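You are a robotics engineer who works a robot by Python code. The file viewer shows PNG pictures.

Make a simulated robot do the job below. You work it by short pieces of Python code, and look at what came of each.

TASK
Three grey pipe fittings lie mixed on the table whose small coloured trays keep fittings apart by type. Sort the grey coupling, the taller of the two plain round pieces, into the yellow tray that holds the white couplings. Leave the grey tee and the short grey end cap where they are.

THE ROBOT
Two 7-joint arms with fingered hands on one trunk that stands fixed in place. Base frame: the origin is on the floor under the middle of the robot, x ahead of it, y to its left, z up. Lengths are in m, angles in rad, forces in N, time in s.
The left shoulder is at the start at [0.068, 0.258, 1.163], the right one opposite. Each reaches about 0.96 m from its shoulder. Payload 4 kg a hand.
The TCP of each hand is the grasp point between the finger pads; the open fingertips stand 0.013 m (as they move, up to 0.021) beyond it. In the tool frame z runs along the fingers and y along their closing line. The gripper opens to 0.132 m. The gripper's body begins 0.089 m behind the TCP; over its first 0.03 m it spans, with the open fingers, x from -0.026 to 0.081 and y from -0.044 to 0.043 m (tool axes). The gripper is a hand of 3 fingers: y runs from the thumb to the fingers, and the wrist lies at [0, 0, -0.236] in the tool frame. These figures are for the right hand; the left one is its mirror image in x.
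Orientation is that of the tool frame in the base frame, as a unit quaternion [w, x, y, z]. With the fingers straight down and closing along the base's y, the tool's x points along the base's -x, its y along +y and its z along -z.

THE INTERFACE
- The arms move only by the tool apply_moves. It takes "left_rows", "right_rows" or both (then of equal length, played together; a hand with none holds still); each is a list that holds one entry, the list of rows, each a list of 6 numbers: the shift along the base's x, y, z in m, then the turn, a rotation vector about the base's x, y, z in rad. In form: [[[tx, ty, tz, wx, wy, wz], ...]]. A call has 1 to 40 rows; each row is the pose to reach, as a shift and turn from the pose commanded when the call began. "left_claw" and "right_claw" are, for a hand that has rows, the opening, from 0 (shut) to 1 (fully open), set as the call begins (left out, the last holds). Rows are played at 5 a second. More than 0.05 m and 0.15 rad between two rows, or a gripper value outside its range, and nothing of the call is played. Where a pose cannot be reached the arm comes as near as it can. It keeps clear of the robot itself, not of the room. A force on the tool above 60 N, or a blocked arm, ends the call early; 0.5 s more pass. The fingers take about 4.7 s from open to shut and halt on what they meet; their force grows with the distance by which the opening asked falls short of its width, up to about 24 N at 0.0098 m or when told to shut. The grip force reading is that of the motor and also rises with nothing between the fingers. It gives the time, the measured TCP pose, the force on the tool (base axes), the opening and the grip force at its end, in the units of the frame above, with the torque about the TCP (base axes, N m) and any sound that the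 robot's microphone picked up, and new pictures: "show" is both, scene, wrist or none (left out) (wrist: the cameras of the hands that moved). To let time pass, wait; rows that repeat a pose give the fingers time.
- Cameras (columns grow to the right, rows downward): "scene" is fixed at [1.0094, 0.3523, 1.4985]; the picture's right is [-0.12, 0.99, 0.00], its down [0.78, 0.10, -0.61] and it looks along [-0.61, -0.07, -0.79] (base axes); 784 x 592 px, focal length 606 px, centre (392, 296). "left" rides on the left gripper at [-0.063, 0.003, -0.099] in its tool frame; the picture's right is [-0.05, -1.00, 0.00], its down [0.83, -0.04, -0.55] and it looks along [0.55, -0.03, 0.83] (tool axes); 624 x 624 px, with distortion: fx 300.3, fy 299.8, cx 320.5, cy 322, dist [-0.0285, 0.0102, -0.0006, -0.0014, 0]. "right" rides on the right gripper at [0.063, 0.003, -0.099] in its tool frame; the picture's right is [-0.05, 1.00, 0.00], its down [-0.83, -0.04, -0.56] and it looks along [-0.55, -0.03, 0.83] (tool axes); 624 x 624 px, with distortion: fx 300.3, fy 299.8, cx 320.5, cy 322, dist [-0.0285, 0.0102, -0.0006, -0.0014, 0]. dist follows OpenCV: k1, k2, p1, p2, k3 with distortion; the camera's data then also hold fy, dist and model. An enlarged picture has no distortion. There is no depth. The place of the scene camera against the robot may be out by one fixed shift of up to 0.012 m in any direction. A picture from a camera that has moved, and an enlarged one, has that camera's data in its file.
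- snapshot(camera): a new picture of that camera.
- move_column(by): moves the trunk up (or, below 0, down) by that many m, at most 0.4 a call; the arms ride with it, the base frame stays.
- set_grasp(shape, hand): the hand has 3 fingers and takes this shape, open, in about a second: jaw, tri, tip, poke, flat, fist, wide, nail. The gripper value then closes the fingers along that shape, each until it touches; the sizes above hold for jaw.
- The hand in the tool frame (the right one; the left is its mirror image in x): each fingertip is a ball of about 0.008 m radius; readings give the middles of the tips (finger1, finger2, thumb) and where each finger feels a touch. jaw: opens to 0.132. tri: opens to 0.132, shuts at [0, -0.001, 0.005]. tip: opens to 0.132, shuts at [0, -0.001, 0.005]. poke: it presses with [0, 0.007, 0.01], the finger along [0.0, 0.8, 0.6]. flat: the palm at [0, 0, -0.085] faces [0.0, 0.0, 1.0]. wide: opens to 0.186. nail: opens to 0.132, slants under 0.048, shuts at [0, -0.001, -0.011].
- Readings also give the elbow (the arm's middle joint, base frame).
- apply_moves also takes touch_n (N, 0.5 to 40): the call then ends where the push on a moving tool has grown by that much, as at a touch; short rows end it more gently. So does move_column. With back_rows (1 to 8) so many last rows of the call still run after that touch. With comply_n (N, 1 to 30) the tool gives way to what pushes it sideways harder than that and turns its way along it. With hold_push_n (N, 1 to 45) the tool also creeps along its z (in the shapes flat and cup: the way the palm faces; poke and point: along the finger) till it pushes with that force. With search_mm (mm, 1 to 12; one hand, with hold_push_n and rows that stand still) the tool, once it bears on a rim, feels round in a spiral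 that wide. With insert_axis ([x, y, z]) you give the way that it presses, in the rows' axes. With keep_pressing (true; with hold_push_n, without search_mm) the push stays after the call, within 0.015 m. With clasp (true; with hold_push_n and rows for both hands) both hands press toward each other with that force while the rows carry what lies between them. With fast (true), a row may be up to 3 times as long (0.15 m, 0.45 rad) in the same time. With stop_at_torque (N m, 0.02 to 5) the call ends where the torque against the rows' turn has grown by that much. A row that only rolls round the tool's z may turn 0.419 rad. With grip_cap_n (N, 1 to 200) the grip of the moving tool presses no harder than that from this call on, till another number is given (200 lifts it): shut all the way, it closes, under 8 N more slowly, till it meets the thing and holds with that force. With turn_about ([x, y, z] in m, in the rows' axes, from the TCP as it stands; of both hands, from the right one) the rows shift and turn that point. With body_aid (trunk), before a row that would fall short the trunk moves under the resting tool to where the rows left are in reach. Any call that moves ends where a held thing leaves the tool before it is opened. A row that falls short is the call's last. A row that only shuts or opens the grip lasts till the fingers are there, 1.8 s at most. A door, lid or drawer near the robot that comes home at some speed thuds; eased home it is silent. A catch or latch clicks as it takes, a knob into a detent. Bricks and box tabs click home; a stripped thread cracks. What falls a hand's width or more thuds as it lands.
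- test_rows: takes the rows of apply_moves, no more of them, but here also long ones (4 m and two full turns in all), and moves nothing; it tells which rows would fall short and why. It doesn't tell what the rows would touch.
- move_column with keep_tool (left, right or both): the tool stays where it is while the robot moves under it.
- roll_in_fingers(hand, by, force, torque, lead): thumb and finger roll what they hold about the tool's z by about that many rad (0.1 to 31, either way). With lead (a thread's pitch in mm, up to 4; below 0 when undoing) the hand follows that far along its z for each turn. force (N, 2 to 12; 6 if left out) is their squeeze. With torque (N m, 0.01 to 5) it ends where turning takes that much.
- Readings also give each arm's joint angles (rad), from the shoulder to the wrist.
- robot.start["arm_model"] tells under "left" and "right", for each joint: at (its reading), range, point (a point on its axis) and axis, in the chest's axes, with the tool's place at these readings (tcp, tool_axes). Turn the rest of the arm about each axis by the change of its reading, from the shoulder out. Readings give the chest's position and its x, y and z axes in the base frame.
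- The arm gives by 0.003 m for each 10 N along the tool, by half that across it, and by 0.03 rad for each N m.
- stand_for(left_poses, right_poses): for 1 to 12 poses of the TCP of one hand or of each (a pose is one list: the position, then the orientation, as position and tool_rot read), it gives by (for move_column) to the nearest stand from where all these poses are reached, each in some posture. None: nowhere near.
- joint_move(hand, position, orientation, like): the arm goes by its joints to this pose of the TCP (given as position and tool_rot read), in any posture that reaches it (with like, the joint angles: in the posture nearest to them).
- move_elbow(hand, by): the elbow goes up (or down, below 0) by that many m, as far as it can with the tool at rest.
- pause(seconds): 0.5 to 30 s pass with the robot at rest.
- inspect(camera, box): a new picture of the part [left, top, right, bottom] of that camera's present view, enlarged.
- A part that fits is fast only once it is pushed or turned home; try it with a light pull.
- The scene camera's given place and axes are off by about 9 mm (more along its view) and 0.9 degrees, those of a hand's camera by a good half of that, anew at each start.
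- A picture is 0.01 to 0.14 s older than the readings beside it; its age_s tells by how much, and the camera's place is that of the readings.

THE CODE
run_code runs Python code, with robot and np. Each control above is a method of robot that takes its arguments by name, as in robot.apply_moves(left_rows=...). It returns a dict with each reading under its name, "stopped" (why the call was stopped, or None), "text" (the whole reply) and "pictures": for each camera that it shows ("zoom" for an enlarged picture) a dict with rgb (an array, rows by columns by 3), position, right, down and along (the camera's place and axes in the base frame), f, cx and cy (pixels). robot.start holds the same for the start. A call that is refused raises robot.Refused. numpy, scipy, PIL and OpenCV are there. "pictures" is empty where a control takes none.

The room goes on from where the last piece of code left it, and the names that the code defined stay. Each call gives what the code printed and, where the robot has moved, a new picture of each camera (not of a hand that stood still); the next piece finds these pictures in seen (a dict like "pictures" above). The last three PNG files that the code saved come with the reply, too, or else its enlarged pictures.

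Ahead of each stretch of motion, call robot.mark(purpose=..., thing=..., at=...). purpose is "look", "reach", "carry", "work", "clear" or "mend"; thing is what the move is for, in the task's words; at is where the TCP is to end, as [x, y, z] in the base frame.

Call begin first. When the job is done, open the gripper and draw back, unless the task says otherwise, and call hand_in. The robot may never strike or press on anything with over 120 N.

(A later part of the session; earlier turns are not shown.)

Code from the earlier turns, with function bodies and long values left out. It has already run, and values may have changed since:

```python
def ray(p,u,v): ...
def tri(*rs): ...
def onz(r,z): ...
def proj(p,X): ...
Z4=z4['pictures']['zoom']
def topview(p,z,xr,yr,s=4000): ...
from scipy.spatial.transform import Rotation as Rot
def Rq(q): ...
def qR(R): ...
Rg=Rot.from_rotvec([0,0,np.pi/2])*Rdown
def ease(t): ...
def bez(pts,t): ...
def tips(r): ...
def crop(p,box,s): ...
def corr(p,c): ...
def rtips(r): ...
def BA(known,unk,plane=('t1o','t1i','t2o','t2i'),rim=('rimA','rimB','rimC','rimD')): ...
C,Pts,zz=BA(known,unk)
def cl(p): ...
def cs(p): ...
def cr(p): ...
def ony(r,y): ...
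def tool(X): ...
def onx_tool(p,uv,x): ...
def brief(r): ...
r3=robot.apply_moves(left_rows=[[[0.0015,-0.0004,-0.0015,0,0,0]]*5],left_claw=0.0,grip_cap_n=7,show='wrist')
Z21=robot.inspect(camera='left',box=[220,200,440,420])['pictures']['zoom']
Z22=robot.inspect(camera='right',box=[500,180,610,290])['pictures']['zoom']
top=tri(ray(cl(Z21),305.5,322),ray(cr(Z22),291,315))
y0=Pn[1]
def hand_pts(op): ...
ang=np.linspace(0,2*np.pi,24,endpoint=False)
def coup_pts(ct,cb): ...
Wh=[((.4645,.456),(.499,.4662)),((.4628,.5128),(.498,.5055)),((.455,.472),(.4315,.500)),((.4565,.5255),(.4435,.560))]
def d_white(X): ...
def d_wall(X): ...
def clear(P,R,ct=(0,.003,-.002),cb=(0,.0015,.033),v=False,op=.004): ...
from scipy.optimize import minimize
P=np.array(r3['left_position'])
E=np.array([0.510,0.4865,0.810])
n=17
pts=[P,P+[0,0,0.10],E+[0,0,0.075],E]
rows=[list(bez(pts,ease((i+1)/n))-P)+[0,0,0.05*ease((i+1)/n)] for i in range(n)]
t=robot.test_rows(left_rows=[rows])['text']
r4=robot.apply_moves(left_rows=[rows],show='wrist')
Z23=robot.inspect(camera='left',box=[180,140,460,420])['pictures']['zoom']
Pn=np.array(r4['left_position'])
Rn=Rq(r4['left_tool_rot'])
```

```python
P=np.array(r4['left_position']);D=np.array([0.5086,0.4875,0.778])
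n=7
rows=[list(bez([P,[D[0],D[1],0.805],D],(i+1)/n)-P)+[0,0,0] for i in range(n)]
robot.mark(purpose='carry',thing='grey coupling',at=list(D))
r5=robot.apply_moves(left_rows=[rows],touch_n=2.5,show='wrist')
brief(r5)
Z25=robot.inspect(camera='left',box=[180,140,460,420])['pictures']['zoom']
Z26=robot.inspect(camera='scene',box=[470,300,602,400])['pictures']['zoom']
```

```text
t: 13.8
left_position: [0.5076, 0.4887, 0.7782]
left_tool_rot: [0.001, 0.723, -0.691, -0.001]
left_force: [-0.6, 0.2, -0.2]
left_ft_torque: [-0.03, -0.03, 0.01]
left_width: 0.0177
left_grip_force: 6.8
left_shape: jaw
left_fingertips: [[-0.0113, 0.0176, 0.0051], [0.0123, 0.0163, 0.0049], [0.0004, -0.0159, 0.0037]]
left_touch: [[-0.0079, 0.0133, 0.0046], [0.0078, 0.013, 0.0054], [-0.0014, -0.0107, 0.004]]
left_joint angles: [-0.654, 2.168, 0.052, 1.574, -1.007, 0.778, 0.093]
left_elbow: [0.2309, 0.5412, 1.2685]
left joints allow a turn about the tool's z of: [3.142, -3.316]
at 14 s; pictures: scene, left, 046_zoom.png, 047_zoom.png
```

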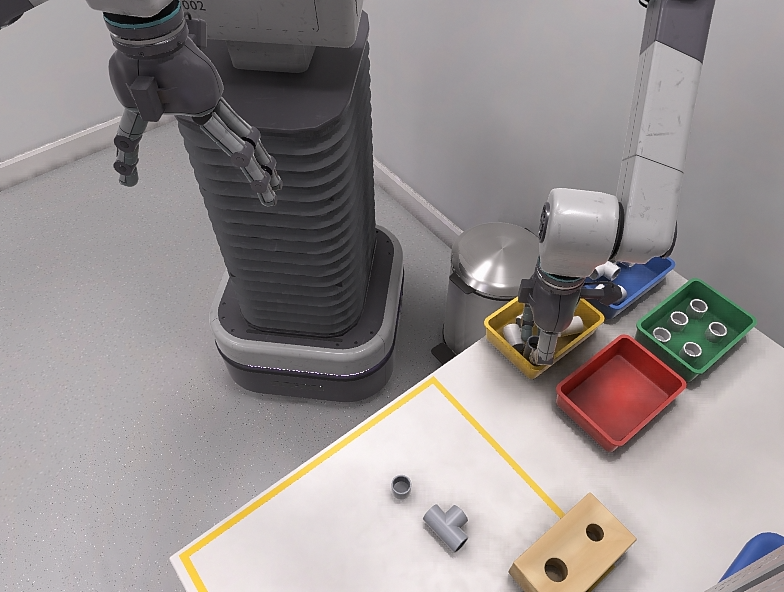

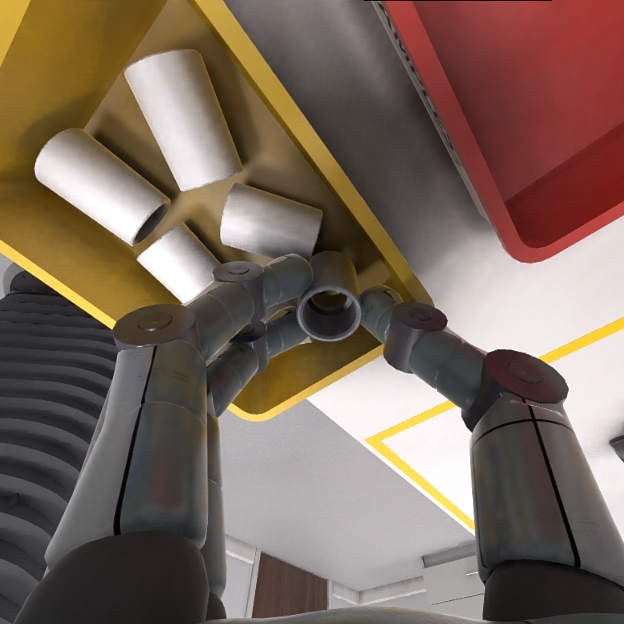

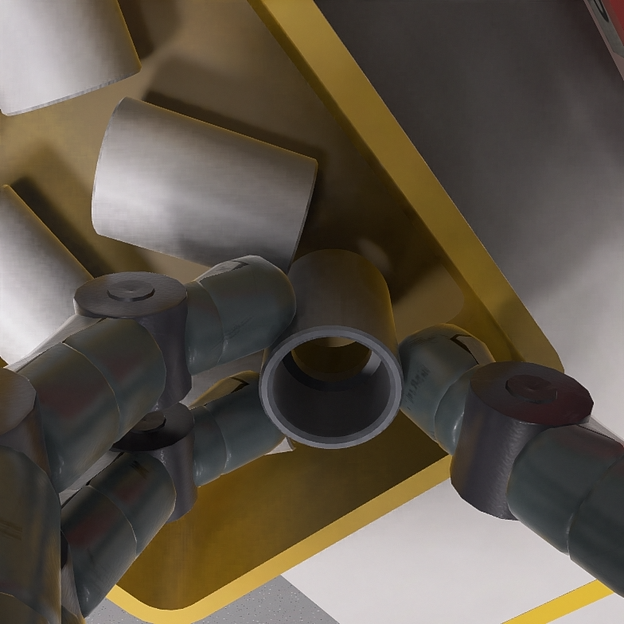

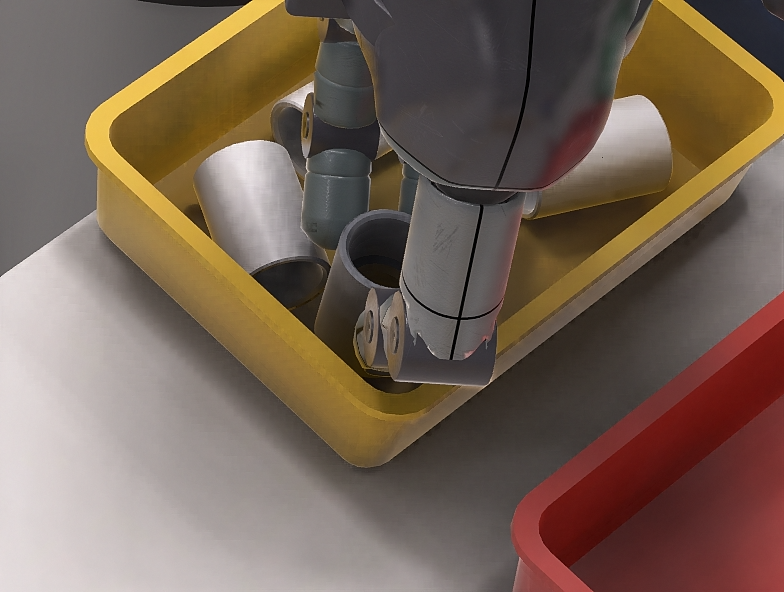

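```python
robot.mark(purpose='clear',thing='grey coupling',at=[0.507,0.488,0.777])
r6=robot.apply_moves(left_rows=[[[-0.0005,-0.0005,-0.001,0,0,0]]*3],left_claw=0.187,show='wrist')
brief(r6)
Z27=robot.inspect(camera='left',box=[180,140,460,420])['pictures']['zoom']
Z28=robot.inspect(camera='scene',box=[470,300,602,400])['pictures']['zoom']
```

```text
t: 14.8
left_position: [0.5084, 0.4892, 0.7753]
left_tool_rot: [0.001, 0.723, -0.691, -0.001]
left_force: [0.0, -0.1, 0.1]
left_mean force: [-0.01, -0.29, 0.42]
left_ft_torque: [-0.02, -0.01, -0.02]
left_width: 0.024
left_grip_force: 0.1
left_shape: jaw
left_fingertips: [[-0.0122, 0.0209, 0.0051], [0.0118, 0.0219, 0.0048], [0.0005, -0.0204, 0.0043]]
left_joint angles: [-0.658, 2.169, 0.054, 1.574, -1.007, 0.777, 0.094]
left_elbow: [0.2301, 0.5391, 1.27]
left joints allow a turn about the tool's z of: [3.142, -3.316]
at 15 s; pictures: scene, left, 050_zoom.png, 051_zoom.png
```

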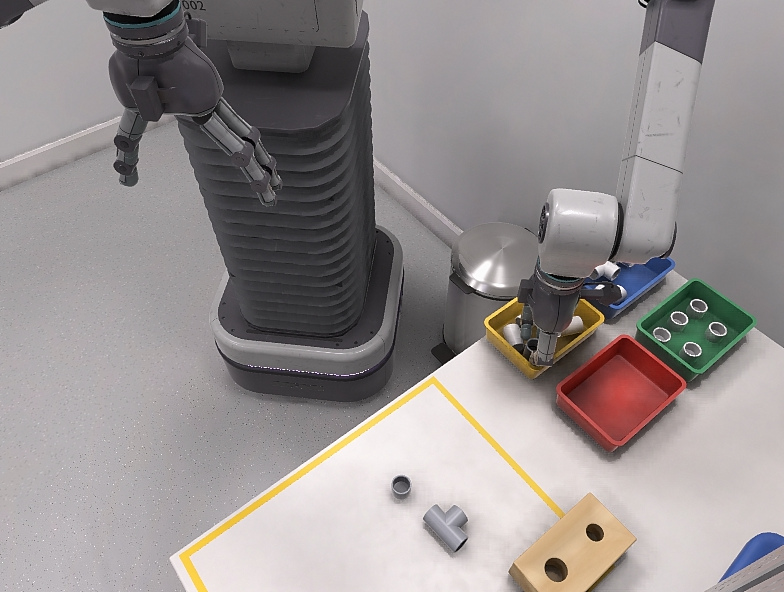

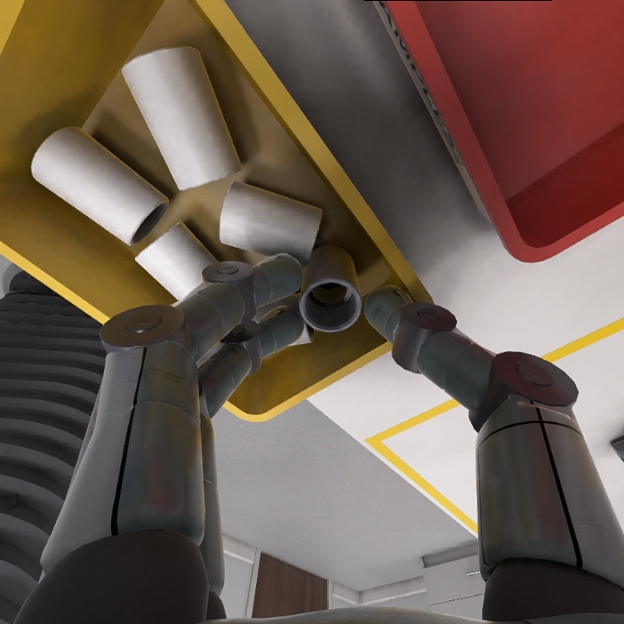

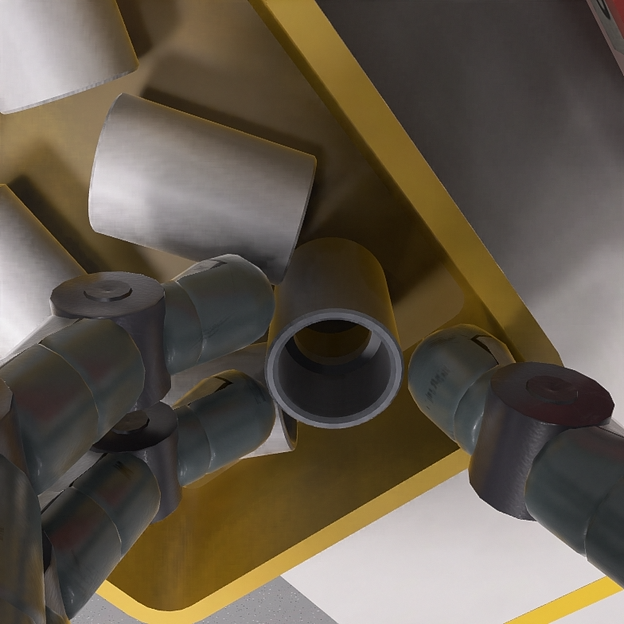

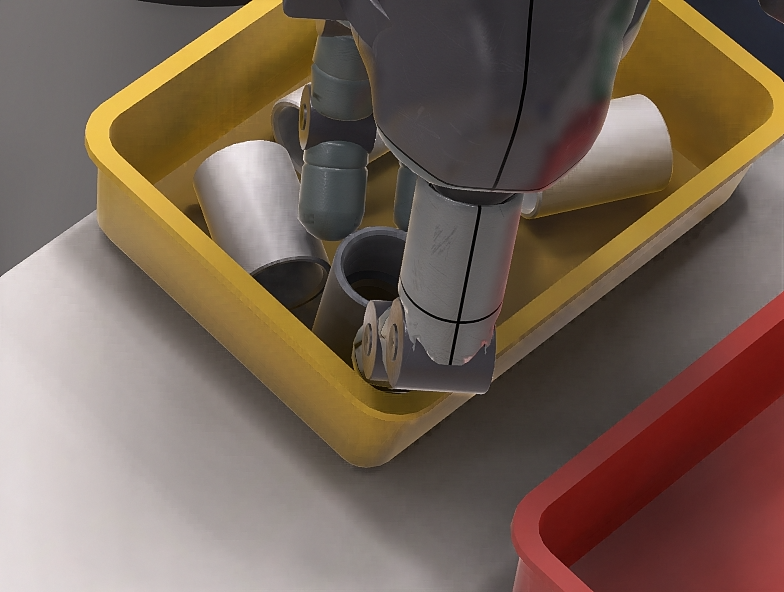

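```python
F=np.array([0.44,0.42,0.98])
robot.mark(purpose='clear',thing='grey coupling',at=list(F))
r7=robot.apply_moves(left_rows=[[[0,0,z,0,0,0] for z in (0.005,0.016,0.032)]])
assert r7['stopped'] is None, r7['text']
P=np.array(r7['left_position']);n=14
rows=[list(bez([P,P+[0,0,0.10],F],np.sin((i+1)/n*np.pi/2))-P)+[0,0,0] for i in range(n)]
r8=robot.apply_moves(left_rows=[rows],left_claw=1.0,grip_cap_n=200,show='both')
brief(r8)
Z29=robot.inspect(camera='scene',box=[470,260,620,390])['pictures']['zoom']
Z30=robot.inspect(camera='scene',box=[370,390,520,570])['pictures']['zoom']
```

```text
t: 19.0
left_position: [0.4407, 0.4195, 0.9807]
left_tool_rot: [0.001, 0.724, -0.69, 0.0]
left_force: [-1.0, 0.4, 0.0]
left_ft_torque: [-0.02, -0.01, 0.0]
left_width: 0.1311
left_grip_force: 0.0
left_shape: jaw
left_fingertips: [[-0.0121, 0.0742, 0.005], [0.0123, 0.0741, 0.0049], [0.0003, -0.0741, 0.0035]]
left_joint angles: [0.12, 2.238, -0.197, 1.974, -1.004, 1.121, 0.267]
left_elbow: [0.1085, 0.5298, 1.3653]
left joints allow a turn about the tool's z of: [3.316, -2.967]
at 19 s; pictures: scene, left, 055_zoom.png, 056_zoom.png
```

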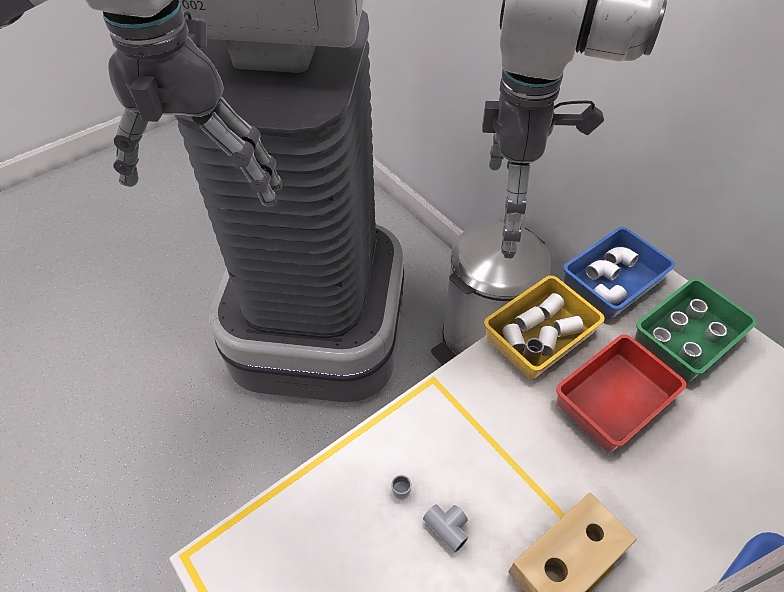

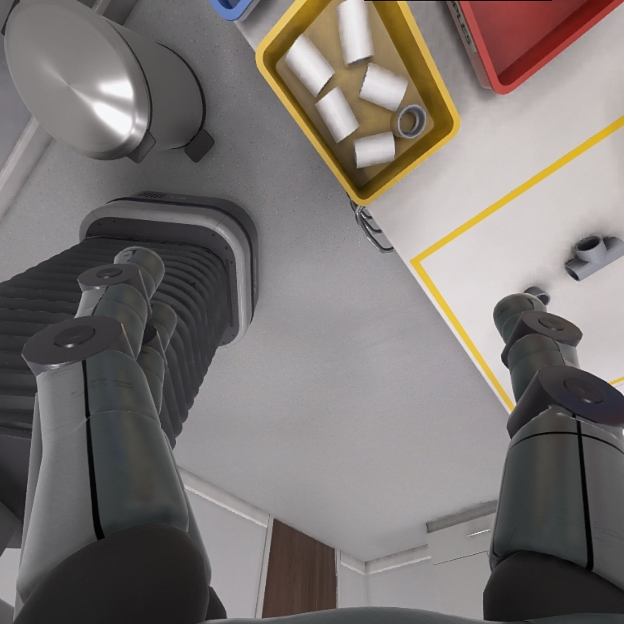

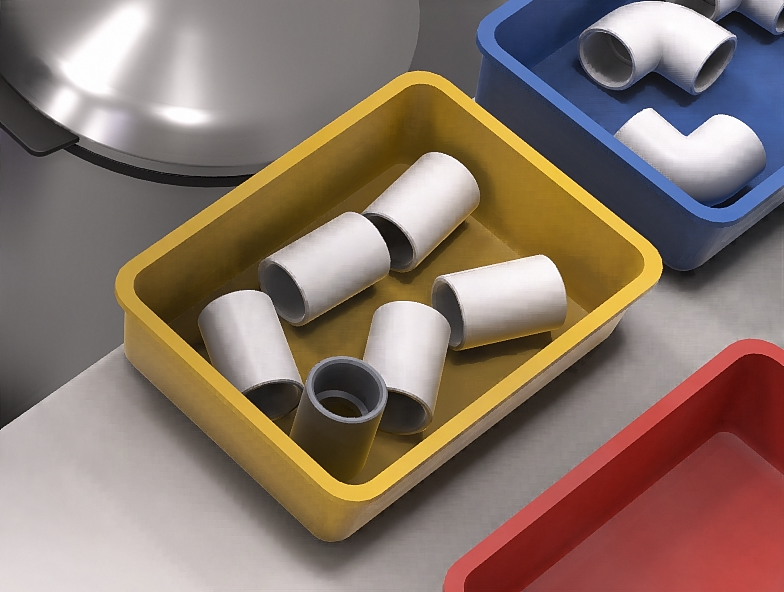

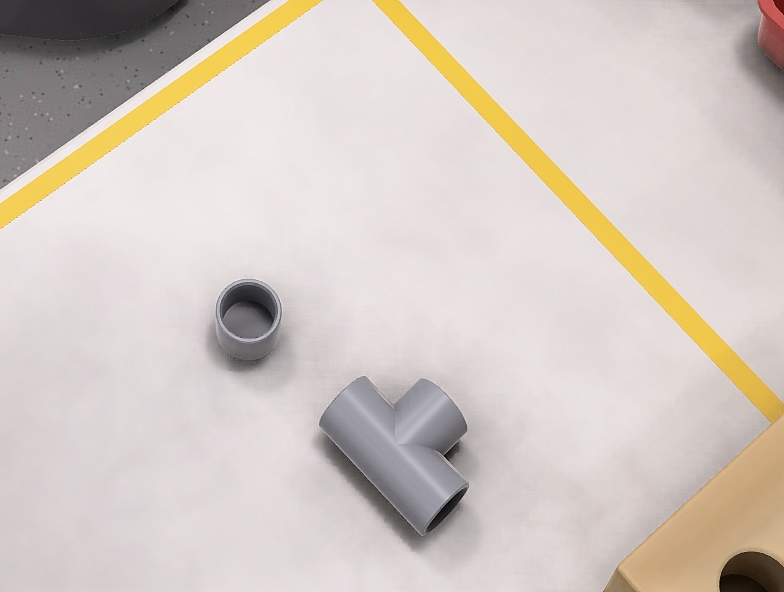

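Request:
hand_in()

```text
Handed in.
```

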